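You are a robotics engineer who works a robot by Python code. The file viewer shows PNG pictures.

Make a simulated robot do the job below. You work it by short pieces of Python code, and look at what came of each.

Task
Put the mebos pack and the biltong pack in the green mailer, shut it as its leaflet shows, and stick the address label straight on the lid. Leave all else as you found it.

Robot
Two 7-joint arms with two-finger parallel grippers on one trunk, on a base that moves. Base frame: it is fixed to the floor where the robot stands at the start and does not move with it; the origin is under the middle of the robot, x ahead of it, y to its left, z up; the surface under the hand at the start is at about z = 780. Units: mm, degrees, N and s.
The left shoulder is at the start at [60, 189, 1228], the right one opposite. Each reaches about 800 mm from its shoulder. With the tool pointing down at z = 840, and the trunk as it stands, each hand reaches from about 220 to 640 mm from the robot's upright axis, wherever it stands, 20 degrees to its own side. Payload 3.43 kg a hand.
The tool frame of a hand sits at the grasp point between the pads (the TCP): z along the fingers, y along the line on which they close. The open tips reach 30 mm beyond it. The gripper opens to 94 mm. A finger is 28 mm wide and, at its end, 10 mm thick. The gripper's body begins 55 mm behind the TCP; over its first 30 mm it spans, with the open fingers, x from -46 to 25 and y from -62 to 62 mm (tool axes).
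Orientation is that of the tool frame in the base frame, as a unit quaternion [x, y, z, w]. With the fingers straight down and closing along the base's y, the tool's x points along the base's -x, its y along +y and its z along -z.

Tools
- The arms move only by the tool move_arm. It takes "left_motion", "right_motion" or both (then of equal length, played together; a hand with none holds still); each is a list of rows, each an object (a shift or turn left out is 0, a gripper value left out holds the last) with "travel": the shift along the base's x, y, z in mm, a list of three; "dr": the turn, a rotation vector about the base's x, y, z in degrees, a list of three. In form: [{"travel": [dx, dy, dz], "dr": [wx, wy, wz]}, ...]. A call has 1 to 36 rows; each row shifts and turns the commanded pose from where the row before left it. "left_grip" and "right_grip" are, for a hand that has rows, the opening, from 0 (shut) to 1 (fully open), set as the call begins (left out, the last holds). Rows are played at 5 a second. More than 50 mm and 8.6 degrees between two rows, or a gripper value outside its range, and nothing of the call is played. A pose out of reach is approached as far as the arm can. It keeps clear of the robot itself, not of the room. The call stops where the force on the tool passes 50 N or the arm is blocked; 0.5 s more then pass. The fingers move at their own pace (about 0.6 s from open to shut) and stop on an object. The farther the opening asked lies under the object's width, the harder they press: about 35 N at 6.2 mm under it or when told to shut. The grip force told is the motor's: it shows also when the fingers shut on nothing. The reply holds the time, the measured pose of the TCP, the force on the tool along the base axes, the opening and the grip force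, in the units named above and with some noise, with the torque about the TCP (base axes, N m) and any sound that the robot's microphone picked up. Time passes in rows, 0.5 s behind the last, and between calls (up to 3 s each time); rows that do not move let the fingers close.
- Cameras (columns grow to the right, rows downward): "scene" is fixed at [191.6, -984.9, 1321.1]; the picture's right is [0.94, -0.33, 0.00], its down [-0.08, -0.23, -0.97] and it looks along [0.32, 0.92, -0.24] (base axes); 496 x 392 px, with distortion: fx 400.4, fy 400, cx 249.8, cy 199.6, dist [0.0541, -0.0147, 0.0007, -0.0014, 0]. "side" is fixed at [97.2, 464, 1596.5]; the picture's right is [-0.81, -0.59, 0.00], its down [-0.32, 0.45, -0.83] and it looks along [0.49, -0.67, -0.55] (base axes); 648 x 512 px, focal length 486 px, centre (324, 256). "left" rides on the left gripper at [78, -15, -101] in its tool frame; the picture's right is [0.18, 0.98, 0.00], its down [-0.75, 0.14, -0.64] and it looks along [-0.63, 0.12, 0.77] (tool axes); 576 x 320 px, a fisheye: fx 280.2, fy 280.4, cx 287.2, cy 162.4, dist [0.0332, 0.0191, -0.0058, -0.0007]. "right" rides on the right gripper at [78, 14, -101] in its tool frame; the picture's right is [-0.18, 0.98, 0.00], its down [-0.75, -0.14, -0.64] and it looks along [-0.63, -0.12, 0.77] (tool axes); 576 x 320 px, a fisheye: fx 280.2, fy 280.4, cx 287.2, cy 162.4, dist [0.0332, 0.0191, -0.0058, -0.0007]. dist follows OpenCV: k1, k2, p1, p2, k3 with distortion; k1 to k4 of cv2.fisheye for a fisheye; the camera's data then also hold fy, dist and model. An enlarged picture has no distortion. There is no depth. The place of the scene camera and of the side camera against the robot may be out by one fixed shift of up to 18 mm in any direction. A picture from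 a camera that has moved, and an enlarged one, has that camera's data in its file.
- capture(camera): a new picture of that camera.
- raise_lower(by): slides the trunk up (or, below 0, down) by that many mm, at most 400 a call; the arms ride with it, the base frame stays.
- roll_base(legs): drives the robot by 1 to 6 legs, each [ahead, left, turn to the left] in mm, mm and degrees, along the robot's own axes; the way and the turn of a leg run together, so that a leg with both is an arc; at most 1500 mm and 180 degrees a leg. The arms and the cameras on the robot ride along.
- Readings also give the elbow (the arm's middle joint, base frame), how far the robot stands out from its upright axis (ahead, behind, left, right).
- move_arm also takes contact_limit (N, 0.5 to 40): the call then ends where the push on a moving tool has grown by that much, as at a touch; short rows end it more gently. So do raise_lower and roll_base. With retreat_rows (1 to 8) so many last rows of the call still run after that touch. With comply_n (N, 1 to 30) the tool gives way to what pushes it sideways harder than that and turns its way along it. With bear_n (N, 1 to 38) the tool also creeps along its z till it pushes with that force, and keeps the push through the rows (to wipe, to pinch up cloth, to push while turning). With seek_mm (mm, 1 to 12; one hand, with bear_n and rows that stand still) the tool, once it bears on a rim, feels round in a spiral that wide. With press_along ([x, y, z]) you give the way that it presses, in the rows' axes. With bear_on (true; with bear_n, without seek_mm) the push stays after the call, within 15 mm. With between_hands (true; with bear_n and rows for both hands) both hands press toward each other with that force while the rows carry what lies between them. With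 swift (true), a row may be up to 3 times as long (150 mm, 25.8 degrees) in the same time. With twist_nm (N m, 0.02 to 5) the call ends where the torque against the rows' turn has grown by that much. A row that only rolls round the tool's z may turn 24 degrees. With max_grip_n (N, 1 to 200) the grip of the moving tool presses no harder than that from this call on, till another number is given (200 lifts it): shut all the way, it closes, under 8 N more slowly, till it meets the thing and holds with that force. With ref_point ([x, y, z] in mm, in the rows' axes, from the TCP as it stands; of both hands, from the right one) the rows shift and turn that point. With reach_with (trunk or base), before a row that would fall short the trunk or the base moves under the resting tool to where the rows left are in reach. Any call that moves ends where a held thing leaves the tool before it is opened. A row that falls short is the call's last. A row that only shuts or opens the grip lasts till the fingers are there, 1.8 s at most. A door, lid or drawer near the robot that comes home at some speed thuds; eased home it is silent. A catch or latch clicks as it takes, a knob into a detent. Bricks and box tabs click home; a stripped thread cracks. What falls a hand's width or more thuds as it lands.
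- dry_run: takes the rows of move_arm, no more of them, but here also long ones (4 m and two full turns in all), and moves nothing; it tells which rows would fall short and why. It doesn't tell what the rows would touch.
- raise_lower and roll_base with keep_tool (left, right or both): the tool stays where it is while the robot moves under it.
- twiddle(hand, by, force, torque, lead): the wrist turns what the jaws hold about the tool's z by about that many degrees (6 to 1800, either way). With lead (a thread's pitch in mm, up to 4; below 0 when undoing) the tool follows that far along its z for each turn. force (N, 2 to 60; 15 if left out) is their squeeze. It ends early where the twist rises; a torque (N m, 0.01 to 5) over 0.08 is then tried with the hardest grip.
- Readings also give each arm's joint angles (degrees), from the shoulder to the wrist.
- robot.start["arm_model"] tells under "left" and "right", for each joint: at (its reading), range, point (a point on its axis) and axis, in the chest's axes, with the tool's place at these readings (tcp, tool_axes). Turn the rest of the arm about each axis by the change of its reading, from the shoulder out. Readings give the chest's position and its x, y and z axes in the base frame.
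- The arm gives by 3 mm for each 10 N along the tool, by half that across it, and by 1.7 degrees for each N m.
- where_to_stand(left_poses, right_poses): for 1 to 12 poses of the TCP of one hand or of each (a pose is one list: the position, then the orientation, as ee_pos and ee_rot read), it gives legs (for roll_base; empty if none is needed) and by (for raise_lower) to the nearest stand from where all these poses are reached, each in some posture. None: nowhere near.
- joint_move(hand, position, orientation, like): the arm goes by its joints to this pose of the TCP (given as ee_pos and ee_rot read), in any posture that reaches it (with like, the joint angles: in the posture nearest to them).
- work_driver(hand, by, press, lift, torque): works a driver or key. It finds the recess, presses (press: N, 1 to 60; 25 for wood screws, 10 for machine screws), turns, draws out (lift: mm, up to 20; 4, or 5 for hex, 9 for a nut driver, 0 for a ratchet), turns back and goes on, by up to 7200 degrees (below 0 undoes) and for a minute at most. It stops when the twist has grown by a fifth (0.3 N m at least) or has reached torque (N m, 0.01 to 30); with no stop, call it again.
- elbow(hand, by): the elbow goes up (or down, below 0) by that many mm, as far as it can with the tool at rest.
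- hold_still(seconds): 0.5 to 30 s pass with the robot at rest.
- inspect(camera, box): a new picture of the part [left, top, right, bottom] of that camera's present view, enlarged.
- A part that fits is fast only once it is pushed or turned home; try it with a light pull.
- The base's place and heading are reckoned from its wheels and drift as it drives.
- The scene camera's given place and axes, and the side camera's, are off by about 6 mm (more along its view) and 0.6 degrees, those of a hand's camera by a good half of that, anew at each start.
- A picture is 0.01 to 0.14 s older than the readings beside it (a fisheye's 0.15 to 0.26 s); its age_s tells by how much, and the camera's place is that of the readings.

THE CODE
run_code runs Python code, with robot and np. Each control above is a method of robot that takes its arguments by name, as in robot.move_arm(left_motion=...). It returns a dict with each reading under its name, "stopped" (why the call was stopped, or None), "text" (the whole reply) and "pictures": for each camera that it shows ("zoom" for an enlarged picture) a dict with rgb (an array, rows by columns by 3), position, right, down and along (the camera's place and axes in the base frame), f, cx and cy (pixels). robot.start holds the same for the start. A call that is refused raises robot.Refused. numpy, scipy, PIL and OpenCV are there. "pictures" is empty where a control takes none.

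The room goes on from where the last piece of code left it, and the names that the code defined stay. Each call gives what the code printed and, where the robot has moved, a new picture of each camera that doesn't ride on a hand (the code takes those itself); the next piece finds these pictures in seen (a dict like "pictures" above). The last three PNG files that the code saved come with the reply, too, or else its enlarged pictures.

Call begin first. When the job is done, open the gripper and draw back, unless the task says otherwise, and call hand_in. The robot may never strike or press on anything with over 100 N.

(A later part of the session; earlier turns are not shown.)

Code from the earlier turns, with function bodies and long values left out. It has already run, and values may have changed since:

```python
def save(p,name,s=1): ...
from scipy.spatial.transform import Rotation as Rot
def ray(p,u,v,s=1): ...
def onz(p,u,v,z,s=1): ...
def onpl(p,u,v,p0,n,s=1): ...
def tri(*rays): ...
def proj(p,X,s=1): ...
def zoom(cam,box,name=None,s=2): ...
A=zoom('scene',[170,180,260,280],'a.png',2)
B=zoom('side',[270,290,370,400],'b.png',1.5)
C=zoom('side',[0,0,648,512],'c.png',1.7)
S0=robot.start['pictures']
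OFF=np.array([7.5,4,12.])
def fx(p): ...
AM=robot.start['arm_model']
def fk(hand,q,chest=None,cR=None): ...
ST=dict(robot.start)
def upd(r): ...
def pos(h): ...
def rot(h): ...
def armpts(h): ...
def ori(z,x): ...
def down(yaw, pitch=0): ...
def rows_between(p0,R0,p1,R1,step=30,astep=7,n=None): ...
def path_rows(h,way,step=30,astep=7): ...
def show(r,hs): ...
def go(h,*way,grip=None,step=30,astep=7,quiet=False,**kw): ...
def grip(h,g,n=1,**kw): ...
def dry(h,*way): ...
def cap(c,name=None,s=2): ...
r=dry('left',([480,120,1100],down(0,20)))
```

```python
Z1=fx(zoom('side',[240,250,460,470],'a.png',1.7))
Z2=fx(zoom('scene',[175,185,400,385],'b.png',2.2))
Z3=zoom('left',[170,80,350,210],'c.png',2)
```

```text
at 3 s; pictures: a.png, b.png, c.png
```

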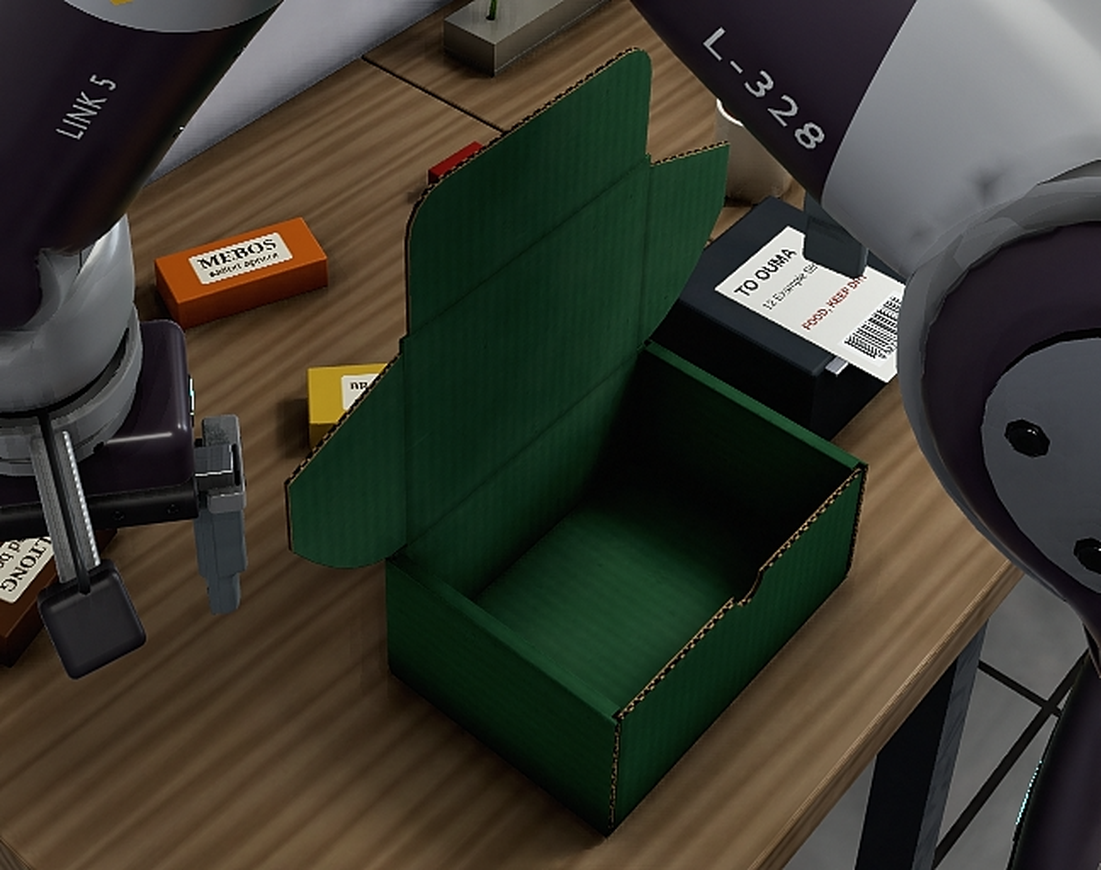

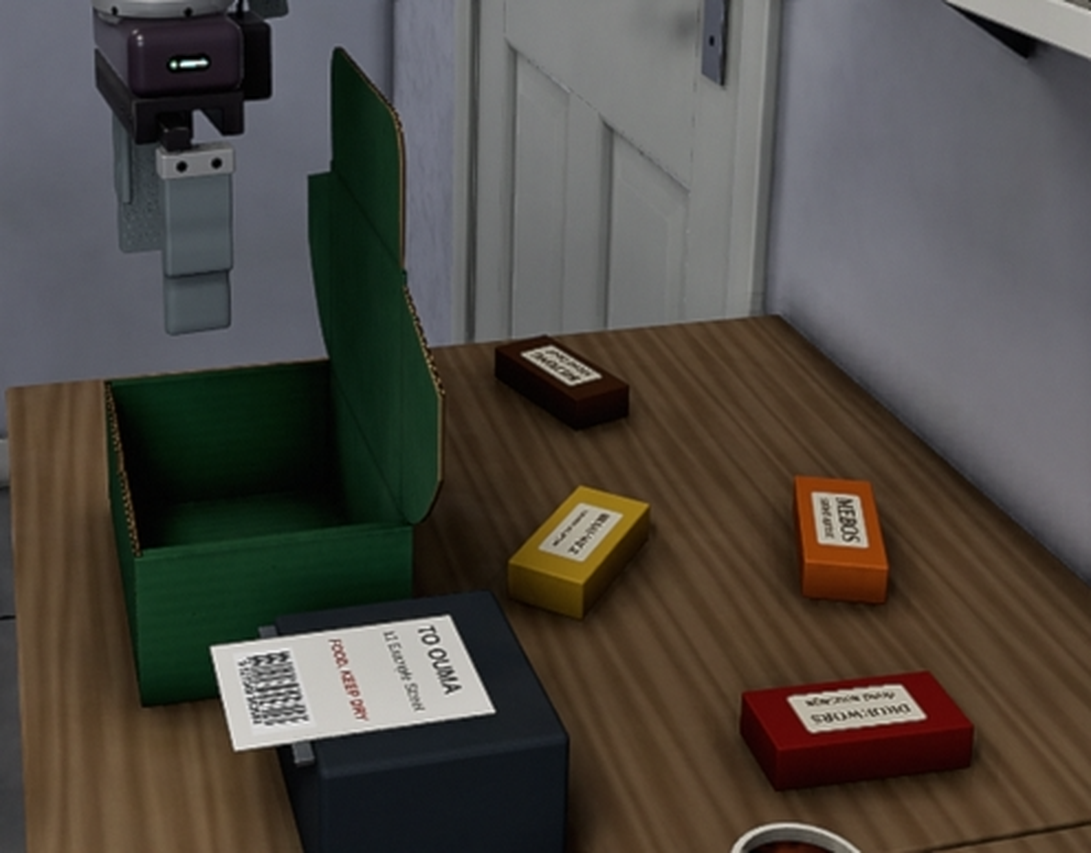

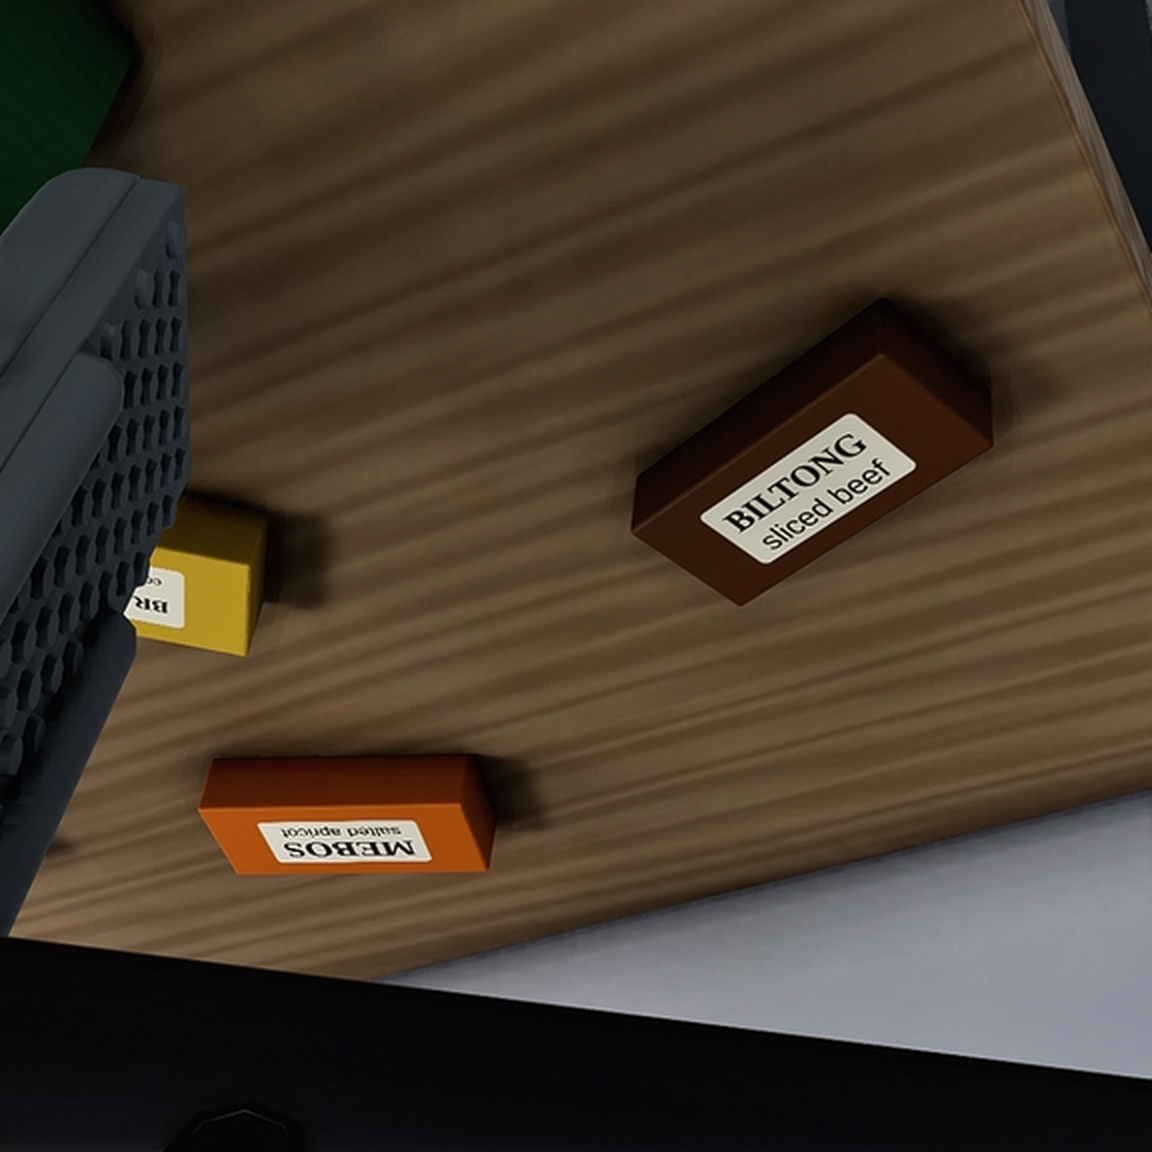

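```python
def T(name,a=None,b=None,c=None):
    rs=[]
    if a: rs.append(ray(Z1,*a,1.7))
    if b: rs.append(ray(Z2,*b,2.2))
    if c: rs.append(ray(Z3,*c,2))
    X,e=tri(*rs); print(name,X,e); return X
meb=[T('meb near-left',(177,297),(796,477),(460,803)),T('meb far-left',(156,258),(871,480),(488,871)),T('meb far-right',(302,218),(887,569),(238,875)),T('meb near-right',(327,256),(803,565),(198,808))]
T('meb bottom near-left',(183,329),None,(472,755))
bil=[T('bil near-left',None,(496,348),(883,352)),T('bil far-left',None,(547,336),(993,444)),T('bil far-right',None,(629,387),(742,605)),T('bil near-right',None,(575,400),(631,528))]
print([onz(Z3,*c,805,2) for c in [(883,352),(993,444),(742,605),(631,528)]])
print([onz(Z3,*c,805,2) for c in [(460,803),(488,871),(238,875),(198,808)]])
T('yel',(310,398),(581,487),(248,564));T('yel2',(308,368),(650,502),(245,655))
print('yellow',[onz(Z2,*c,805,2.2) for c in [(581,487),(650,502),(582,586),(509,565)]])
print('red',[onz(Z2,*c,805,2.2) for c in [(741,692),(932,672),(973,727),(777,752)]])
T('wingL tip',(287,483),(308,176));T('wingR tip',(728,143),(441,392));T('lid L top',(405,339),(331,168));T('lid R top',(648,157),(405,274))
T('tuck top L',(425,190),(337,48));T('tuck top R',(637,48),(398,118))
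T('FL top',(617,716),(106,382));T('FR top',(866,466),(136,555));T('BR top',(652,342),(411,524));T('BL top',(388,562),(326,360));T('FR bot',(847,577),(143,705))
print('printer',[onz(Z2,*c,852,2.2) for c in [(275,615),(490,592),(568,738),(318,775)]])
```

```text
meb near-left [ 739.6 -157.1  804.3] [2.4, 3.8, 5.4]
meb far-left [ 778.  -178.   804.7] [3.0, 5.4, 4.5]
meb far-right [ 729.9 -264.3  802.9] [3.9, 3.8, 4.9]
meb near-right [ 691.  -242.9  802.3] [3.6, 2.1, 4.9]
meb bottom near-left [ 731.5 -150.4  786.5] [1.7, 1.7]
bil near-left [639.1  81.3 806.8] [4.6, 4.6]
bil far-left [683.3  89.5 806.4] [4.6, 4.6]
bil far-right [701.6  -7.6 805.4] [3.9, 3.9]
bil near-right [656.4 -15.3 805.9] [4.4, 4.4]
[array([634.6,  82. , 805. ]), array([678.4,  90.4, 805. ]), array([696.7,  -5.9, 805. ]), array([651.5, -13.7, 805. ])]
[array([ 731.7, -154.7,  805. ]), array([ 771.9, -177.2,  805. ]), array([ 723.3, -263.2,  805. ]), array([ 683.4, -239.8,  805. ])]
yel [ 610.2 -127.6  807.6] [8.0, 0.9, 8.9]
yel2 [ 637.6 -157.   805. ] [2.3, 5.1, 5.4]
yellow [array([ 613.6, -121.9,  805. ]), array([ 644.5, -152.6,  805. ]), array([ 565. , -224.8,  805. ]), array([ 536. , -191.4,  805. ])]
red [array([ 596.5, -339.1,  805. ]), array([ 695.7, -355.8,  805. ]), array([ 686.2, -400.1,  805. ]), array([ 587.9, -385.9,  805. ])]
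wingL tip [486.9  33.7 969.2] [1.8, 1.8]
wingR tip [ 454.1 -292.8  965.4] [0.9, 0.9]
lid L top [479.7 -41.8 998.2] [0.8, 0.8]
lid R top [ 462.3 -220.6  997. ] [0.9, 0.9]
tuck top L [ 478.9  -55.6 1074.8] [1.8, 1.8]
tuck top R [ 463.7 -203.4 1073. ] [2.0, 2.0]
FL top [344.6 -15.5 869. ] [0.4, 0.4]
FR top [ 322.8 -217.1  865.6] [0.4, 0.4]
BR top [ 460.  -233.7  864.7] [2.2, 2.2]
BL top [480.2 -26.1 867.4] [1.0, 1.0]
FR bot [ 323.3 -218.3  781.6] [0.5, 0.5]
printer [array([ 378.7, -271. ,  852. ]), array([ 484.3, -286.1,  852. ]), array([ 471.1, -404.4,  852. ]), array([ 362.9, -392.7,  852. ])]
at 3 s; pictures: none, as the robot has not moved
```

```python
from scipy.optimize import least_squares
def Rz(a): return Rot.from_euler('z',a,degrees=True).as_matrix()
def boxd(P,c,half,yaw):
    q=np.abs((P-c)@Rz(yaw))-half
    return np.linalg.norm(np.maximum(q,0),axis=-1)+np.minimum(q.max(-1),0)
YW=-6.
ex,ey=Rz(YW)[:,0],Rz(YW)[:,1]
OBS={'shelf':(np.array([668,-100,1160.])+ex*100-ey*235+[0,0,150],np.array([100,235,150.])),
'lid':(np.array([471,-130,970.]),np.array([4,92,105.])),'wings':(np.array([471,-130,930.]),np.array([4,165,68.])),
'printer':(np.array([424,-338,816.]),np.array([56,62,38.]))}
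def samples(P):
    S=[];Rr=[]
    for a,b,r0,r1 in[(1,2,72,62),(2,3,62,68),(3,4,68,52),(4,5,52,45),(5,6,45,45)]:
        for t in np.linspace(0,1,8): S.append(P[a]*(1-t)+P[b]*t); Rr.append(r0*(1-t)+r1*t)
    return np.array(S),np.array(Rr)
def clear(P):
    S,Rr=samples(P); return {k:round(float((boxd(S,c,h,YW)-Rr).min())) for k,(c,h) in OBS.items()}
def ik(h,p,R,chest,cR,q0,j3=None):
    lo,hi=np.array(AM[h]['range']).T
    def f(q):
        P,Rt=fk(h,q,chest,cR)
        e=list(P[-1]-p)+list(3*Rot.from_matrix(Rt@R.as_matrix().T).as_rotvec(degrees=True))
        e.append(0.02*(q[2]-(j3 if j3 is not None else 15)))
        return e
    s=least_squares(f,np.clip(q0,lo+2.1,hi-2.1),bounds=(lo+2,hi-2),max_nfev=60)
    return s.x,np.linalg.norm(s.fun[:6])
MEB=np.array([731,-210,812.])
for h,yaw,tilts,bases in [('right',61,[0,15,25],[(150,-75,0),(150,-150,0),(150,-75,25),(150,-150,20),(190,-130,0)]),('left',-119,[0],[(150,-75,-30),(190,-75,-30),(190,-30,-40)])]:
  for tl in tilts:
    for bx,by,hd in bases:
        for cz in(1228,1130,1080):
            q,e=ik(h,MEB,down(yaw,tl),np.array([bx,by,cz]),Rz(hd),np.array([0,60,10,50,0,40,-60. if h=='right' else -80]))
            if e<3: print(h,tl,(bx,by,hd,cz),q,clear(fk(h,q,np.array([bx,by,cz]),Rz(hd))[0]))
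```

```text
right 0 (150, -75, 0, 1228) [ -5.8  84.7  15.   35.    0.1  45.3 -55.2] {'shelf': -3, 'lid': 51, 'wings': 123, 'printer': 227}
right 0 (150, -75, 0, 1130) [ -5.8  66.9  15.   52.6   0.1  45.6 -55.2] {'shelf': -2, 'lid': 45, 'wings': 120, 'printer': 227}
right 0 (150, -75, 0, 1080) [ -5.8  59.7  15.   56.6   0.1  48.7 -55.2] {'shelf': 6, 'lid': 27, 'wings': 103, 'printer': 209}
right 0 (150, -150, 0, 1228) [-13.8  89.7  15.   23.3   0.1  52.  -47.3] {'shelf': 12, 'lid': 32, 'wings': 96, 'printer': 227}
right 0 (150, -150, 0, 1130) [-13.8  69.7  15.   46.    0.1  49.5 -47.3] {'shelf': 5, 'lid': 41, 'wings': 106, 'printer': 227}
right 0 (150, -150, 0, 1080) [-13.8  62.4  15.   50.4   0.1  52.2 -47.3] {'shelf': 12, 'lid': 28, 'wings': 91, 'printer': 205}
right 0 (150, -75, 25, 1228) [ 23.6  71.9  15.   70.2   0.   23.  -59.6] {'shelf': -55, 'lid': 131, 'wings': 202, 'printer': 227}
right 0 (150, -75, 25, 1130) [ 23.6  55.7  15.   81.6   0.   27.7 -59.6] {'shelf': -48, 'lid': 80, 'wings': 140, 'printer': 224}
right 0 (150, -75, 25, 1080) [ 23.6  48.2  15.   84.7   0.   32.2 -59.6] {'shelf': -38, 'lid': 57, 'wings': 110, 'printer': 178}
right 0 (150, -150, 20, 1228) [  8.2  74.6  15.   61.9   0.1  28.6 -49.2] {'shelf': -46, 'lid': 120, 'wings': 192, 'printer': 227}
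right 0 (150, -150, 20, 1130) [  8.2  58.4  15.   74.1   0.1  32.6 -49.2] {'shelf': -39, 'lid': 86, 'wings': 141, 'printer': 223}
right 0 (150, -150, 20, 1080) [  8.2  51.1  15.   77.3   0.   36.7 -49.2] {'shelf': -28, 'lid': 64, 'wings': 112, 'printer': 176}
right 0 (190, -130, 0, 1228) [-12.6  77.9  15.   52.4   0.1  34.7 -48.4] {'shelf': -34, 'lid': 100, 'wings': 171, 'printer': 227}
right 0 (190, -130, 0, 1130) [-12.6  61.5  15.   65.9   0.1  37.7 -48.4] {'shelf': -26, 'lid': 76, 'wings': 145, 'printer': 227}
right 0 (190, -130, 0, 1080) [-12.6  54.4  15.   69.3   0.1  41.4 -48.4] {'shelf': -16, 'lid': 56, 'wings': 121, 'printer': 185}
right 15 (150, -75, 0, 1228) [ -0.8  79.7  15.   49.9  26.3  30.6 -82.3] {'shelf': -8, 'lid': 82, 'wings': 150, 'printer': 203}
right 15 (150, -75, 0, 1130) [ -0.8  63.   15.   64.3  24.7  32.7 -80.5] {'shelf': -1, 'lid': 67, 'wings': 138, 'printer': 203}
right 15 (150, -75, 0, 1080) [ -0.8  55.7  15.   68.   22.6  35.9 -78. ] {'shelf': 8, 'lid': 50, 'wings': 119, 'printer': 203}
right 15 (150, -150, 0, 1228) [ -9.3  80.9  15.   46.5  23.8  30.3 -71.5] {'shelf': -4, 'lid': 84, 'wings': 144, 'printer': 203}
right 15 (150, -150, 0, 1130) [ -9.3  64.   15.   61.6  22.6  32.  -70.1] {'shelf': 1, 'lid': 76, 'wings': 134, 'printer': 203}
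right 15 (150, -150, 0, 1080) [ -9.3  56.8  15.   65.5  20.7  35.2 -67.9] {'shelf': 10, 'lid': 63, 'wings': 115, 'printer': 203}
right 15 (150, -75, 25, 1228) [  29.8   70.9   15.    76.9   51.7   17.5 -115.4] {'shelf': -52, 'lid': 135, 'wings': 187, 'printer': 203}
right 15 (150, -75, 25, 1130) [  29.8   54.4   15.    88.4   41.3   21.  -104.4] {'shelf': -43, 'lid': 83, 'wings': 141, 'printer': 203}
right 15 (150, -75, 25, 1080) [ 29.8  46.5  15.   91.6  34.5  24.6 -97.1] {'shelf': -31, 'lid': 61, 'wings': 112, 'printer': 178}
right 15 (150, -150, 20, 1228) [ 13.4  72.2  15.   72.3  46.6  16.9 -98.8] {'shelf': -49, 'lid': 135, 'wings': 184, 'printer': 203}
right 15 (150, -150, 20, 1130) [ 13.4  55.8  15.   84.1  37.4  20.3 -89.1] {'shelf': -37, 'lid': 101, 'wings': 144, 'printer': 203}
right 15 (150, -150, 20, 1080) [ 13.4  48.1  15.   87.3  31.3  23.9 -82.5] {'shelf': -25, 'lid': 79, 'wings': 115, 'printer': 176}
right 15 (190, -130, 0, 1228) [ -7.7  74.5  15.   64.8  36.5  20.5 -87. ] {'shelf': -35, 'lid': 123, 'wings': 176, 'printer': 203}
right 15 (190, -130, 0, 1130) [ -7.7  58.2  15.   77.1  31.1  23.8 -81.2] {'shelf': -25, 'lid': 96, 'wings': 154, 'printer': 203}
right 15 (190, -130, 0, 1080) [ -7.7  50.7  15.   80.5  27.   27.4 -76.6] {'shelf': -14, 'lid': 77, 'wings': 127, 'printer': 185}
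right 25 (150, -75, 0, 1228) [   2.7   79.4   15.    54.5   50.9   29.3 -108.4] {'shelf': -2, 'lid': 89, 'wings': 146, 'printer': 188}
right 25 (150, -75, 0, 1130) [   2.7   62.6   15.    69.1   47.9   30.8 -104.9] {'shelf': 5, 'lid': 74, 'wings': 140, 'printer': 188}
right 25 (150, -75, 0, 1080) [   2.7   55.1   15.    73.1   43.9   33.2 -100.2] {'shelf': 14, 'lid': 58, 'wings': 122, 'printer': 188}
right 25 (150, -150, 0, 1228) [  -6.2   79.8   15.    53.5   52.    26.  -101.1] {'shelf': -1, 'lid': 97, 'wings': 146, 'printer': 188}
right 25 (150, -150, 0, 1130) [ -6.2  62.9  15.   68.2  48.7  27.4 -97.4] {'shelf': 5, 'lid': 88, 'wings': 139, 'printer': 188}
right 25 (150, -150, 0, 1080) [ -6.2  55.4  15.   72.3  44.1  29.8 -92.2] {'shelf': 14, 'lid': 76, 'wings': 122, 'printer': 188}
right 25 (150, -75, 25, 1228) [  34.1   72.1   15.    78.7   78.    24.  -145.1] {'shelf': -47, 'lid': 133, 'wings': 175, 'printer': 188}
right 25 (150, -75, 25, 1130) [  34.1   55.3   15.    90.9   68.4   25.3 -134.5] {'shelf': -34, 'lid': 82, 'wings': 140, 'printer': 188}
right 25 (150, -75, 25, 1080) [  34.1   47.2   15.    94.6   60.2   27.2 -125.4] {'shelf': -23, 'lid': 60, 'wings': 111, 'printer': 178}
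right 25 (150, -150, 20, 1228) [  17.1   72.7   15.    76.1   83.8   21.2 -138.9] {'shelf': -42, 'lid': 139, 'wings': 173, 'printer': 188}
right 25 (150, -150, 20, 1130) [  17.1   56.    15.    88.5   73.    22.1 -127.3] {'shelf': -30, 'lid': 105, 'wings': 144, 'printer': 188}
right 25 (150, -150, 20, 1080) [  17.1   48.    15.    92.1   63.4   23.7 -116.9] {'shelf': -19, 'lid': 85, 'wings': 115, 'printer': 176}
right 25 (190, -130, 0, 1228) [  -4.2   74.6   15.    69.3   72.6   21.8 -125.5] {'shelf': -29, 'lid': 128, 'wings': 166, 'printer': 188}
right 25 (190, -130, 0, 1130) [  -4.2   58.    15.    82.2   64.1   23.2 -116.3] {'shelf': -19, 'lid': 103, 'wings': 154, 'printer': 188}
right 25 (190, -130, 0, 1080) [  -4.2   50.2   15.    85.9   56.3   25.2 -107.7] {'shelf': -8, 'lid': 85, 'wings': 128, 'printer': 185}
left 0 (150, -75, -30, 1228) [ -1.8  81.4  15.   43.2  -0.1  40.4 -87.2] {'shelf': -22, 'lid': 79, 'wings': 150, 'printer': 227}
left 0 (150, -75, -30, 1130) [ -1.8  64.4  15.   58.5  -0.   42.1 -87.2] {'shelf': -18, 'lid': 57, 'wings': 133, 'printer': 227}
left 0 (150, -75, -30, 1080) [ -1.8  57.3  15.   62.2  -0.   45.6 -87.2] {'shelf': -9, 'lid': 34, 'wings': 110, 'printer': 227}
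left 0 (190, -75, -30, 1228) [ -4.3  75.5  15.   59.1  -0.1  30.5 -84.6] {'shelf': -44, 'lid': 116, 'wings': 190, 'printer': 227}
left 0 (190, -75, -30, 1130) [ -4.3  59.3  15.   71.6  -0.1  34.1 -84.6] {'shelf': -38, 'lid': 71, 'wings': 125, 'printer': 227}
left 0 (190, -75, -30, 1080) [ -4.3  52.1  15.   74.8  -0.   38.2 -84.6] {'shelf': -29, 'lid': 47, 'wings': 93, 'printer': 227}
left 0 (190, -30, -40, 1228) [  2.5  74.6  15.   61.8  -0.1  28.7 -81.4] {'shelf': -51, 'lid': 123, 'wings': 191, 'printer': 227}
left 0 (190, -30, -40, 1130) [  2.5  58.4  15.   74.   -0.1  32.7 -81.4] {'shelf': -42, 'lid': 71, 'wings': 115, 'printer': 227}
left 0 (190, -30, -40, 1080) [  2.5  51.1  15.   77.2  -0.1  36.8 -81.4] {'shelf': -33, 'lid': 46, 'wings': 82, 'printer': 227}
at 3 s; pictures: none, as the robot has not moved
```

```python
res=[]
for tl in (15,25,32):
  for bx in (70,100,125):
    for by in (-75,-150):
      for cz in (1120,1070,1020):
        ch=np.array([bx,by,cz])
        q,e=ik('right',MEB,down(61,tl),ch,Rz(0),np.array([0,60,10,50,30,40,-80.]))
        if e<2:
            c=clear(fk('right',q,ch)[0]); res.append((min(c.values()),tl,bx,by,cz,q,c))
res.sort(key=lambda t:-t[0])
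for t in res[:22]: print(t)
print(robot.where_to_stand(right_poses=[list(MEB)+list(down(61,25).as_quat())])['text'])
```

```text
(52, 32, 100, -150, 1070, array([ -3.6,  61.8,  15. ,  57.2,  47.3,  37.4, -93.6]), {'shelf': 52, 'lid': 53, 'wings': 81, 'printer': 178})
(48, 32, 125, -150, 1020, array([ -3.8,  50.8,  15. ,  69.8,  48.9,  36.3, -95.5]), {'shelf': 48, 'lid': 57, 'wings': 87, 'printer': 175})
(45, 32, 100, -150, 1120, array([ -3.6,  69.3,  15. ,  52.3,  50. ,  35.7, -96.9]), {'shelf': 45, 'lid': 58, 'wings': 91, 'printer': 178})
(45, 32, 100, -150, 1020, array([ -3.6,  55.2,  15. ,  59.8,  43.7,  40.3, -89. ]), {'shelf': 63, 'lid': 45, 'wings': 66, 'printer': 178})
(43, 25, 125, -150, 1020, array([ -5.9,  51.4,  15. ,  65.3,  33.9,  38.5, -80.2]), {'shelf': 43, 'lid': 47, 'wings': 83, 'printer': 175})
(42, 25, 100, -150, 1070, array([ -5.6,  62.6,  15. ,  52.3,  32.7,  40.1, -78.8]), {'shelf': 48, 'lid': 42, 'wings': 78, 'printer': 188})
(41, 25, 100, -150, 1120, array([ -5.6,  70. ,  15. ,  47.5,  34.5,  37.9, -81.2]), {'shelf': 41, 'lid': 48, 'wings': 88, 'printer': 188})
(39, 32, 70, -150, 1120, array([ -3.4,  76.9,  15. ,  34.4,  40.9,  43.2, -85.4]), {'shelf': 71, 'lid': 39, 'wings': 52, 'printer': 173})
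(38, 32, 70, -150, 1070, array([ -3.4,  68.6,  15. ,  41.4,  40.1,  44.1, -84.3]), {'shelf': 74, 'lid': 38, 'wings': 47, 'printer': 171})
(37, 32, 100, -75, 1120, array([   4.6,   69.5,   15. ,   52. ,   48.5,   40.1, -102.7]), {'shelf': 47, 'lid': 37, 'wings': 89, 'printer': 178})
(37, 32, 125, -75, 1070, array([   4.8,   57.7,   15. ,   67.3,   51.8,   38. , -107.1]), {'shelf': 37, 'lid': 46, 'wings': 102, 'printer': 178})
(36, 32, 125, -150, 1070, array([  -3.8,   57.6,   15. ,   67.5,   53.9,   33.5, -101.6]), {'shelf': 36, 'lid': 67, 'wings': 104, 'printer': 178})
(35, 32, 70, -150, 1020, array([ -3.4,  61.9,  15. ,  44.7,  38. ,  46.7, -81.3]), {'shelf': 82, 'lid': 35, 'wings': 35, 'printer': 165})
(33, 25, 100, -150, 1020, array([ -5.6,  56.3,  15. ,  54.5,  30.3,  43.7, -75.6]), {'shelf': 57, 'lid': 33, 'wings': 61, 'printer': 188})
(32, 25, 125, -75, 1070, array([  2.6,  57.5,  15. ,  64.3,  38.1,  37.9, -92.9]), {'shelf': 32, 'lid': 41, 'wings': 104, 'printer': 188})
(32, 32, 125, -75, 1020, array([   4.8,   51. ,   15. ,   69.5,   47.7,   40.9, -101.8]), {'shelf': 49, 'lid': 32, 'wings': 84, 'printer': 178})
(31, 25, 125, -150, 1070, array([ -5.9,  57.9,  15. ,  63.4,  37.5,  34.8, -84.6]), {'shelf': 31, 'lid': 59, 'wings': 103, 'printer': 188})
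(30, 25, 100, -75, 1120, array([  2.4,  69.5,  15. ,  48.7,  35.4,  40.8, -89.4]), {'shelf': 41, 'lid': 30, 'wings': 90, 'printer': 188})
(30, 32, 100, -75, 1070, array([  4.6,  61.9,  15. ,  56.9,  46.4,  41.9, -99.8]), {'shelf': 54, 'lid': 30, 'wings': 79, 'printer': 178})
(29, 32, 125, -75, 1120, array([   4.8,   65.1,   15. ,   62.9,   55.1,   36.1, -111.3]), {'shelf': 29, 'lid': 58, 'wings': 113, 'printer': 178})
(28, 15, 125, -150, 1070, array([ -8.9,  59.9,  15. ,  55.4,  17.9,  41.8, -64.7]), {'shelf': 28, 'lid': 42, 'wings': 92, 'printer': 203})
(28, 15, 125, -150, 1020, array([ -8.9,  53.8,  15. ,  57. ,  16.5,  46.1, -62.8]), {'shelf': 39, 'lid': 28, 'wings': 71, 'printer': 174})
legs: [[150.0, -150.0, 0.0], [0.0, 0.0, 15.0]]
by: -100.0
at 3 s; pictures: scene, side
```

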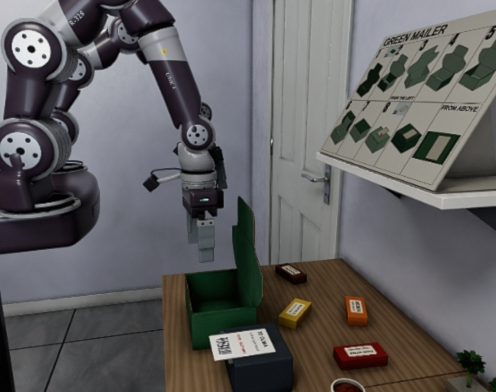

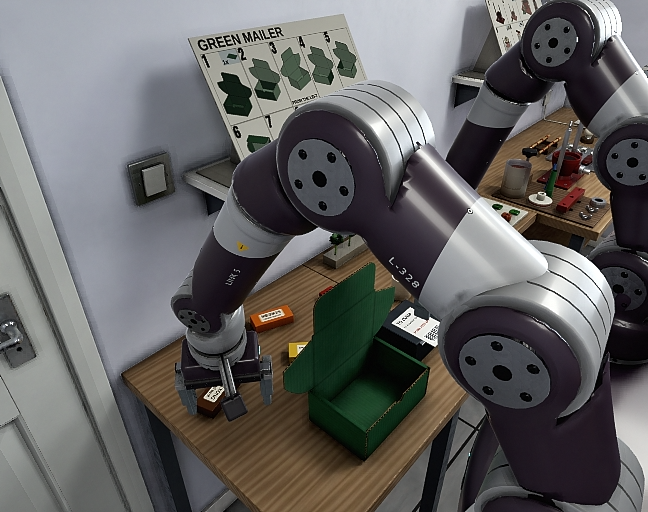

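```python
go('left',([330,330,1090],down(0)))
go('right',([330,-250,1045],down(0)))
r=upd(robot.roll_base(legs=[[0,-150,0],[100,0,0]])); show(r,['left','right']); print(r['robot x, y, heading'],r['chest position'],r['stands out'])
R1=cap('right','a.png')
```

```text
left pos [ 333.1  330.  1088.8] z [-0.0, -0.01, -1.0] x [-1.0, -0.0, 0.0] F [-0.1, -0.4, 0.4] w 93.9 gf 0.0 q [27.5, 8.4, 21.4, 117.6, 0.7, 32.9, -28.0]
  stopped: None | left joints allow a turn about the tool's z of: [140.0, -200.0] | chest z 1227.3
right pos [ 328.8 -250.9 1045.2] z [-0.0, 0.0, -1.0] x [-1.0, 0.0, 0.0] F [-0.5, -0.2, 0.7] w 93.8 gf 0.0 q [12.9, 11.7, 23.2, 125.3, 0.1, 19.8, -13.0]
  stopped: None | right joints allow a turn about the tool's z of: [180.0, -160.0] | chest z 1227.3
left pos [ 378.2  179.9 1090.6] z [-0.01, -0.01, -1.0] x [-1.0, -0.0, 0.01] F [0.1, -0.6, 0.3] w 93.9 gf 0.1 q [27.5, 8.4, 21.4, 117.7, 0.4, 32.9, -27.7]
right pos [ 376.3 -401.  1044.7] z [-0.0, -0.0, -1.0] x [-1.0, -0.0, 0.0] F [0.9, 0.1, 0.4] w 93.8 gf 0.1 q [13.0, 11.7, 23.2, 125.3, 0.1, 19.8, -13.0]
  stopped: stopped in leg 2: the robot was blocked (the scanner: something stands in the base's way); the commanded pose is now the measured one | stops so far: 1 / stopped in leg 2: the robot was blocked (the scanner: something stands in the base's way); the commanded pose is now the measured one | chest z 1228.5
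[44.9, -152.5, 0.4] [46.3, -151.6, 1228.5] [387.0, 263.0, 392.0, 312.0]
at 11 s; pictures: scene, side, a.png
```

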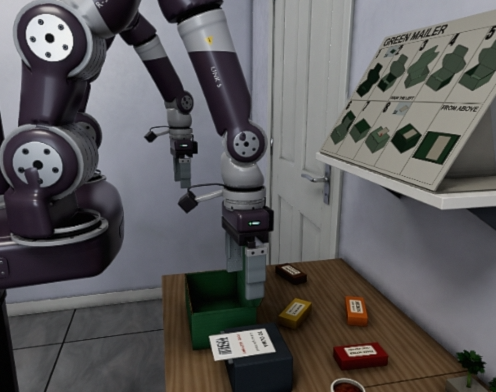

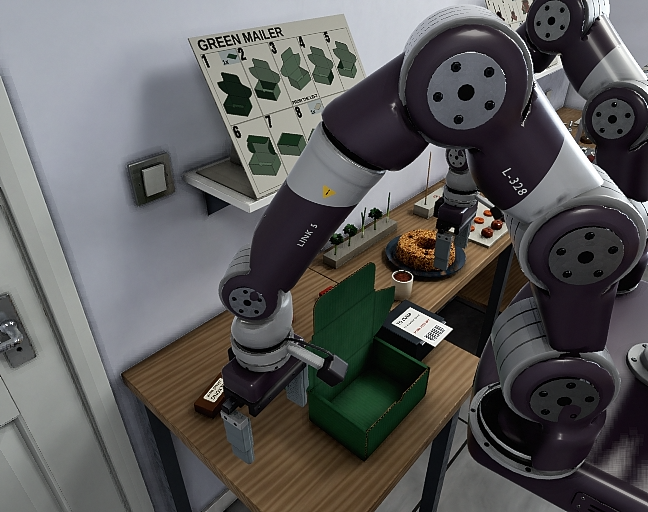

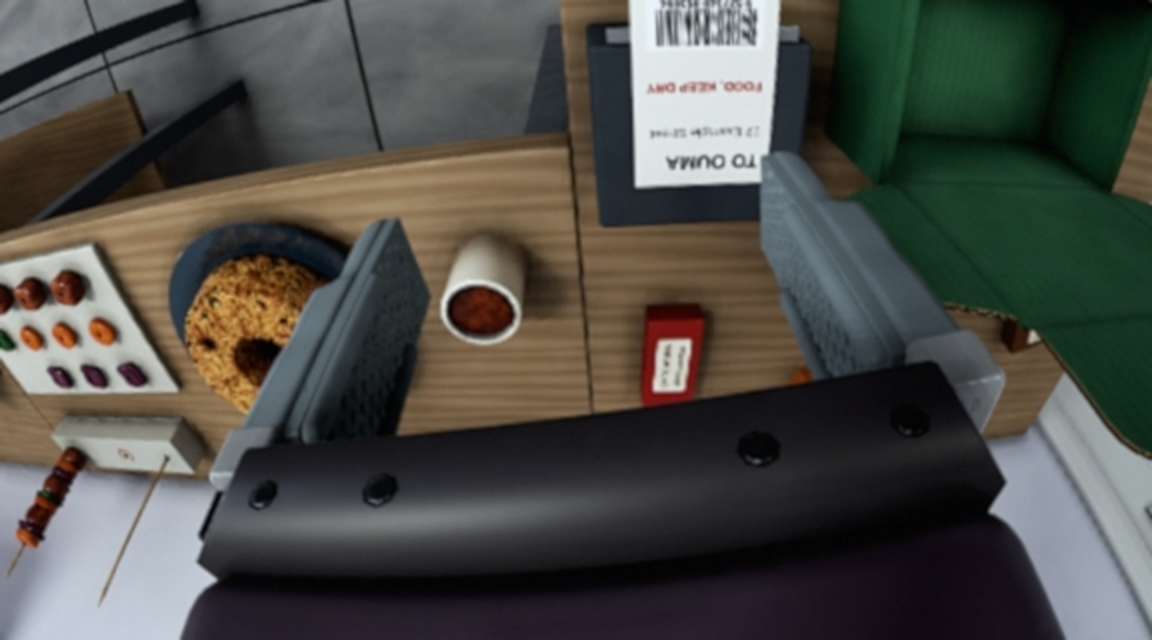

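```python
go('right',([290,-480,1040],down(70,-15)))
R1=cap('right','a.png')
```

```text
right pos [ 289.7 -478.9 1041.3] z [-0.09, -0.24, -0.97] x [-0.33, -0.91, 0.26] F [0.3, 0.3, 0.3] w 93.8 gf 0.1 q [24.4, 2.4, 32.9, 132.1, -53.4, 18.7, -42.5]
  stopped: None | right joints allow a turn about the tool's z of: [230.0, -140.0] / stops so far: 1 | chest z 1228.5
at 14 s; pictures: scene, side, a.png
```

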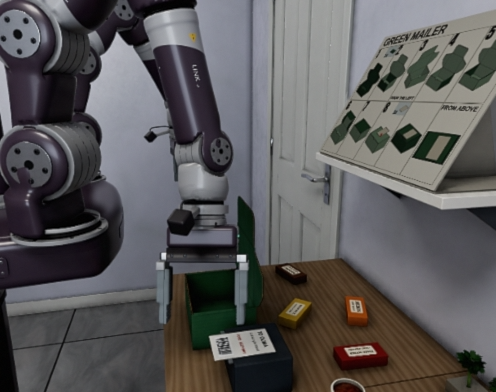

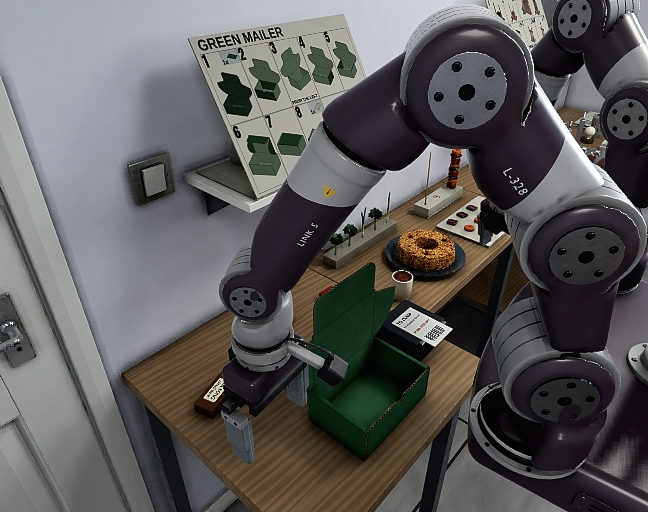

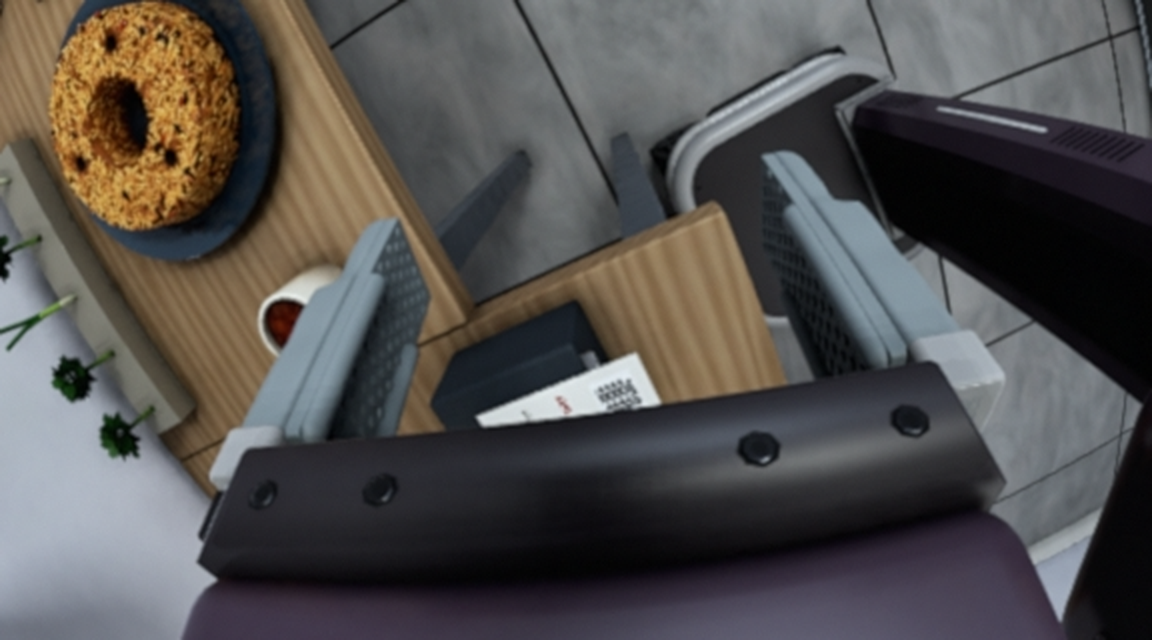

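```python
Zb=zoom('right',[280,0,470,170],'a.png',1.7)
print('leg foot',onz(R1,610,138,0,2),onz(R1,628,134,0,2))
print('other leg',onz(R1,525,152,0,2))
print('table corner',onz(R1,716,203,780,2))
print('wheel',onz(R1,652,152,100,2),onz(R1,838,48,100,2))
print('table FL',onz(fx(S0['scene']),163,275,780),'BL',onz(fx(S0['scene']),340,258,780))
```

```text
leg foot [ 306.6 -404.5    0. ] [ 270.6 -394.     0. ]
other leg [ 472.1 -466.1    0. ]
table corner [ 231.5 -408.5  780. ]
wheel [ 246.5 -353.7  100. ] [-165.3 -371.8  100. ]
table FL [311.6 195.1 780. ] BL [906.2 133.6 780. ]
at 14 s; pictures: a.png
```

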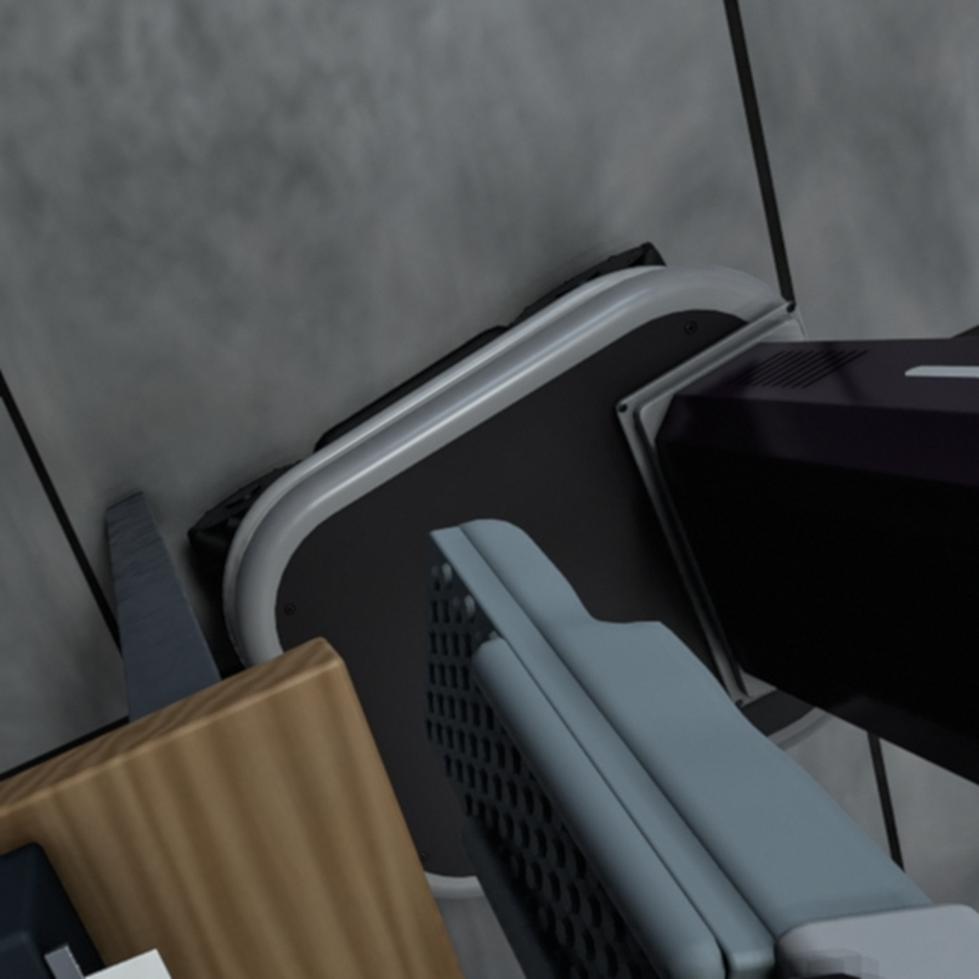

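```python
r=upd(robot.roll_base(legs=[[-30,70,0],[0,0,-6.4]])); print(r['robot x, y, heading'],r['stopped'])
r=upd(robot.roll_base(legs=[[100,0,0]])); show(r,['left','right']); print(r['robot x, y, heading'],r['chest position'],r['stands out'])
R1=cap('right','a.png')
ch=np.array(r['chest position']); cR=np.array(r['chest axes']).T
for tl in (25,30):
  for cz in (1120,1090,1060):
    c=np.array([ch[0],ch[1],cz])
    q,e=ik('right',MEB,down(61,tl),c,cR,np.array([0,60,10,50,30,40,-80.]),20)
    print(tl,cz,q,round(e),clear(fk('right',q,c,cR)[0]))
```

```text
[19.3, -88.2, -6.5] None
left pos [ 482.9  196.2 1089.9] z [-0.01, -0.01, -1.0] x [-0.99, 0.11, 0.01] F [-0.3, 0.8, -0.6] w 93.9 gf 0.1 q [27.4, 8.4, 21.4, 117.6, 0.3, 32.9, -27.6]
right pos [ 320.3 -447.7 1041.2] z [-0.12, -0.23, -0.97] x [-0.43, -0.86, 0.26] F [-0.9, -0.5, 0.4] w 93.8 gf 0.2 q [24.4, 2.6, 32.5, 132.1, -53.0, 18.8, -42.9]
  stopped: None | stops so far: 1 | chest z 1227.7
[110.8, -94.5, -6.0] [116.8, -93.0, 1227.7] [390.0, 255.0, 392.0, 394.0]
25 1120 [ -6.5  68.5  20.   42.   33.7  41.8 -84.9] 0 {'shelf': 47, 'lid': 28, 'wings': 80, 'printer': 188}
25 1090 [ -6.5  63.8  20.   45.4  33.   42.8 -83.9] 0 {'shelf': 49, 'lid': 25, 'wings': 75, 'printer': 188}
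25 1060 [ -6.5  59.6  20.   47.8  31.9  44.4 -82.4] 0 {'shelf': 54, 'lid': 20, 'wings': 68, 'printer': 188}
30 1120 [ -5.   68.1  20.   45.2  43.3  40.3 -94.6] 0 {'shelf': 51, 'lid': 35, 'wings': 81, 'printer': 180}
30 1090 [ -5.   63.4  20.   48.6  42.3  41.2 -93.3] 0 {'shelf': 54, 'lid': 32, 'wings': 77, 'printer': 180}
30 1060 [ -5.   59.1  20.   51.1  40.9  42.6 -91.4] 0 {'shelf': 58, 'lid': 27, 'wings': 69, 'printer': 180}
at 17 s; pictures: scene, side, a.png
```

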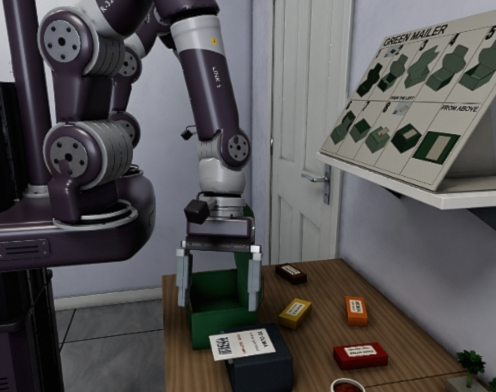

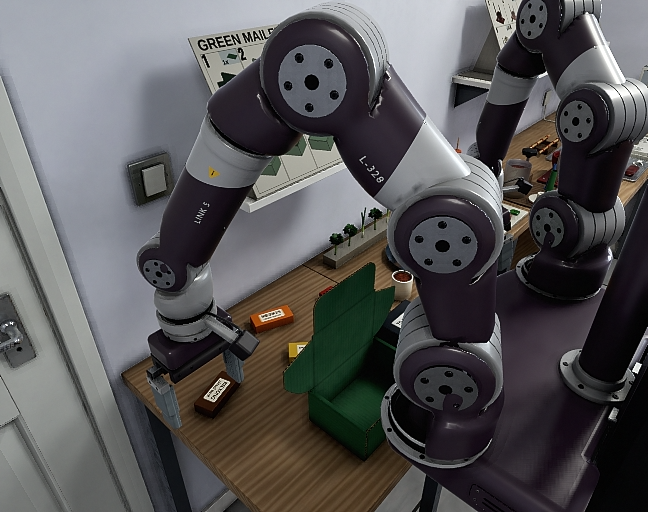

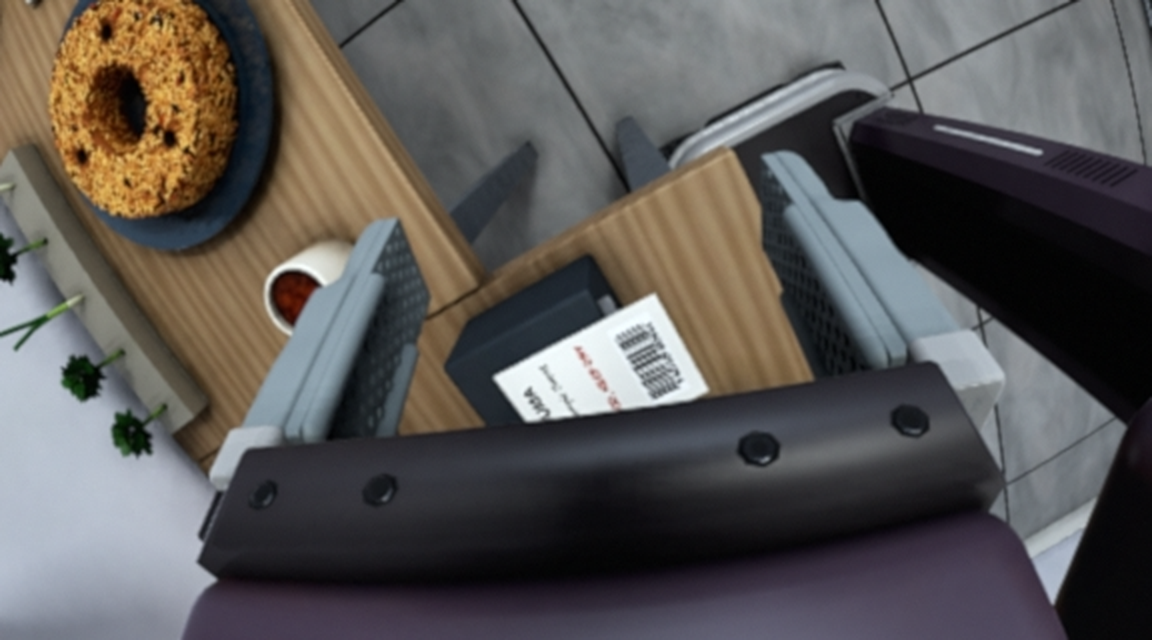

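```python
def chest(): return np.array(ST['chest position']),np.array(ST['chest axes']).T
def sim(h,way,cz=None,n=4):
    ch,cR=chest()
    if cz: ch=np.array([ch[0],ch[1],cz])
    p,R=pos(h),rot(h); q=np.array(ST[h+'_joint angles'])
    for w in way:
        p1,R1=np.array(w[0],float),w[1]
        for t in np.linspace(0,1,n+1)[1:]:
            pp=p+(p1-p)*t; RR=Rot.from_rotvec((R1*R.inv()).as_rotvec()*t)*R
            q,e=ik(h,pp,RR,ch,cR,q,20); print(pp,q,round(e),clear(fk(h,q,ch,cR)[0]))
        p,R=p1,R1
print('mug',onz(R1,298,298,865,2),onz(fx(seen['side']),402,276,865))
sim('right',[([480,-430,980],down(45,10))],n=2)
sim('right',[([480,-430,980],down(45,10)),([640,-360,900],down(61,28)),([722,-226,860],down(61,30)),(MEB,down(61,30))],cz=1130,n=3)
```

```text
mug [ 511. -499.  865.] [ 517.7 -462.   865. ]
[ 400.1 -438.9 1010.6] [ 23.5  21.8  20.  124.8 -11.3  12.9 -73.1] 0 {'shelf': 185, 'lid': 185, 'wings': 163, 'printer': 248}
[ 480. -430.  980.] [  22.9   32.6   20.   110.3   34.8   17.2 -107.6] 0 {'shelf': 126, 'lid': 183, 'wings': 146, 'printer': 217}
[ 373.5 -441.8 1020.8] [ 23.8  -0.6  20.  126.  -11.7  34.6 -77.7] 0 {'shelf': 204, 'lid': 189, 'wings': 173, 'printer': 258}
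[ 426.8 -435.9 1000.4] [ 23.3   8.1  20.  118.1   3.   32.6 -83.3] 0 {'shelf': 164, 'lid': 183, 'wings': 156, 'printer': 239}
[ 480. -430.  980.] [ 22.9  16.6  20.  110.2  18.6  31.8 -90. ] 0 {'shelf': 126, 'lid': 183, 'wings': 146, 'printer': 217}
[ 533.3 -406.7  953.3] [  19.2   25.7   20.   101.5   29.9   32.9 -101.1] 0 {'shelf': 87, 'lid': 174, 'wings': 128, 'printer': 189}
[ 586.7 -383.3  926.7] [  16.    35.4   20.    90.4   38.6   36.4 -109.9] 0 {'shelf': 51, 'lid': 179, 'wings': 129, 'printer': 172}
[ 640. -360.  900.] [  13.3   46.    20.    76.    43.9   42.  -115.1] 0 {'shelf': 32, 'lid': 180, 'wings': 150, 'printer': 169}
[ 667.3 -315.3  886.7] [   7.5   49.8   20.    71.    45.5   40.5 -110.6] 0 {'shelf': 25, 'lid': 149, 'wings': 149, 'printer': 174}
[ 694.7 -270.7  873.3] [   1.9   54.5   20.    63.7   45.6   40.  -104.6] 0 {'shelf': 20, 'lid': 117, 'wings': 137, 'printer': 181}
[ 722. -226.  860.] [ -3.2  60.5  20.   53.4  43.7  40.8 -96.7] 0 {'shelf': 20, 'lid': 79, 'wings': 128, 'printer': 192}
[ 725.  -220.7  844. ] [ -3.8  63.4  20.   50.6  43.8  40.4 -96.4] 0 {'shelf': 30, 'lid': 65, 'wings': 115, 'printer': 187}
[ 728.  -215.3  828. ] [ -4.4  66.5  20.   47.4  43.8  40.1 -95.8] 0 {'shelf': 39, 'lid': 51, 'wings': 99, 'printer': 183}
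[ 731. -210.  812.] [ -5.   69.8  20.   43.7  43.5  40.1 -94.9] 0 {'shelf': 50, 'lid': 36, 'wings': 82, 'printer': 180}
at 17 s; pictures: none, as the robot has not moved
```

```python
go('right',([440,-420,1030],down(45,10)),quiet=True)
go('right',([480,-410,1060],down(45,15)))
r=upd(robot.raise_lower(by=-100)); show(r,['left','right'])
go('right',([540,-380,940],down(61,24)),([620,-330,885],down(61,30)),step=25)
print(clear(armpts('right')),clear(armpts('left')))
R1=cap('right','a.png')
```

```text
right pos [ 481.7 -406.2 1061. ] z [0.19, 0.18, -0.97] x [-0.68, -0.68, -0.26] F [0.3, 0.5, -0.8] w 93.8 gf 0.0 q [22.1, 23.7, 9.2, 121.1, 35.0, 25.5, -105.3]
  stopped: None | right joints allow a turn about the tool's z of: [280.0, -70.0] / stops so far: 1 | chest z 1228.5
left pos [480.1 198.2 991.4] z [-0.01, -0.01, -1.0] x [-0.99, 0.11, 0.01] F [-0.2, -0.5, 1.2] w 93.9 gf 0.1 q [27.5, 7.7, 22.6, 116.8, 0.4, 33.2, -27.7]
right pos [ 481.6 -407.4  961.7] z [0.19, 0.18, -0.97] x [-0.68, -0.68, -0.26] F [-0.2, -0.2, 0.2] w 93.8 gf 0.1 q [22.2, 24.3, 8.4, 121.5, 35.4, 25.4, -105.7]
  stopped: None | stops so far: 1 | chest z 1128.6
right pos [ 619.  -328.8  883.1] z [0.24, 0.44, -0.87] x [-0.42, -0.76, -0.5] F [0.2, 0.1, -1.1] w 93.8 gf 0.1 q [11.2, 49.0, 10.9, 91.4, 56.1, 36.2, -127.3]
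  stopped: None | right joints allow a turn about the tool's z of: [300.0, -50.0] / stops so far: 1 | chest z 1128.6
{'shelf': 58, 'lid': 156, 'wings': 112, 'printer': 138} {'shelf': 308, 'lid': 197, 'wings': 164, 'printer': 415}
at 23 s; pictures: scene, side, a.png
```

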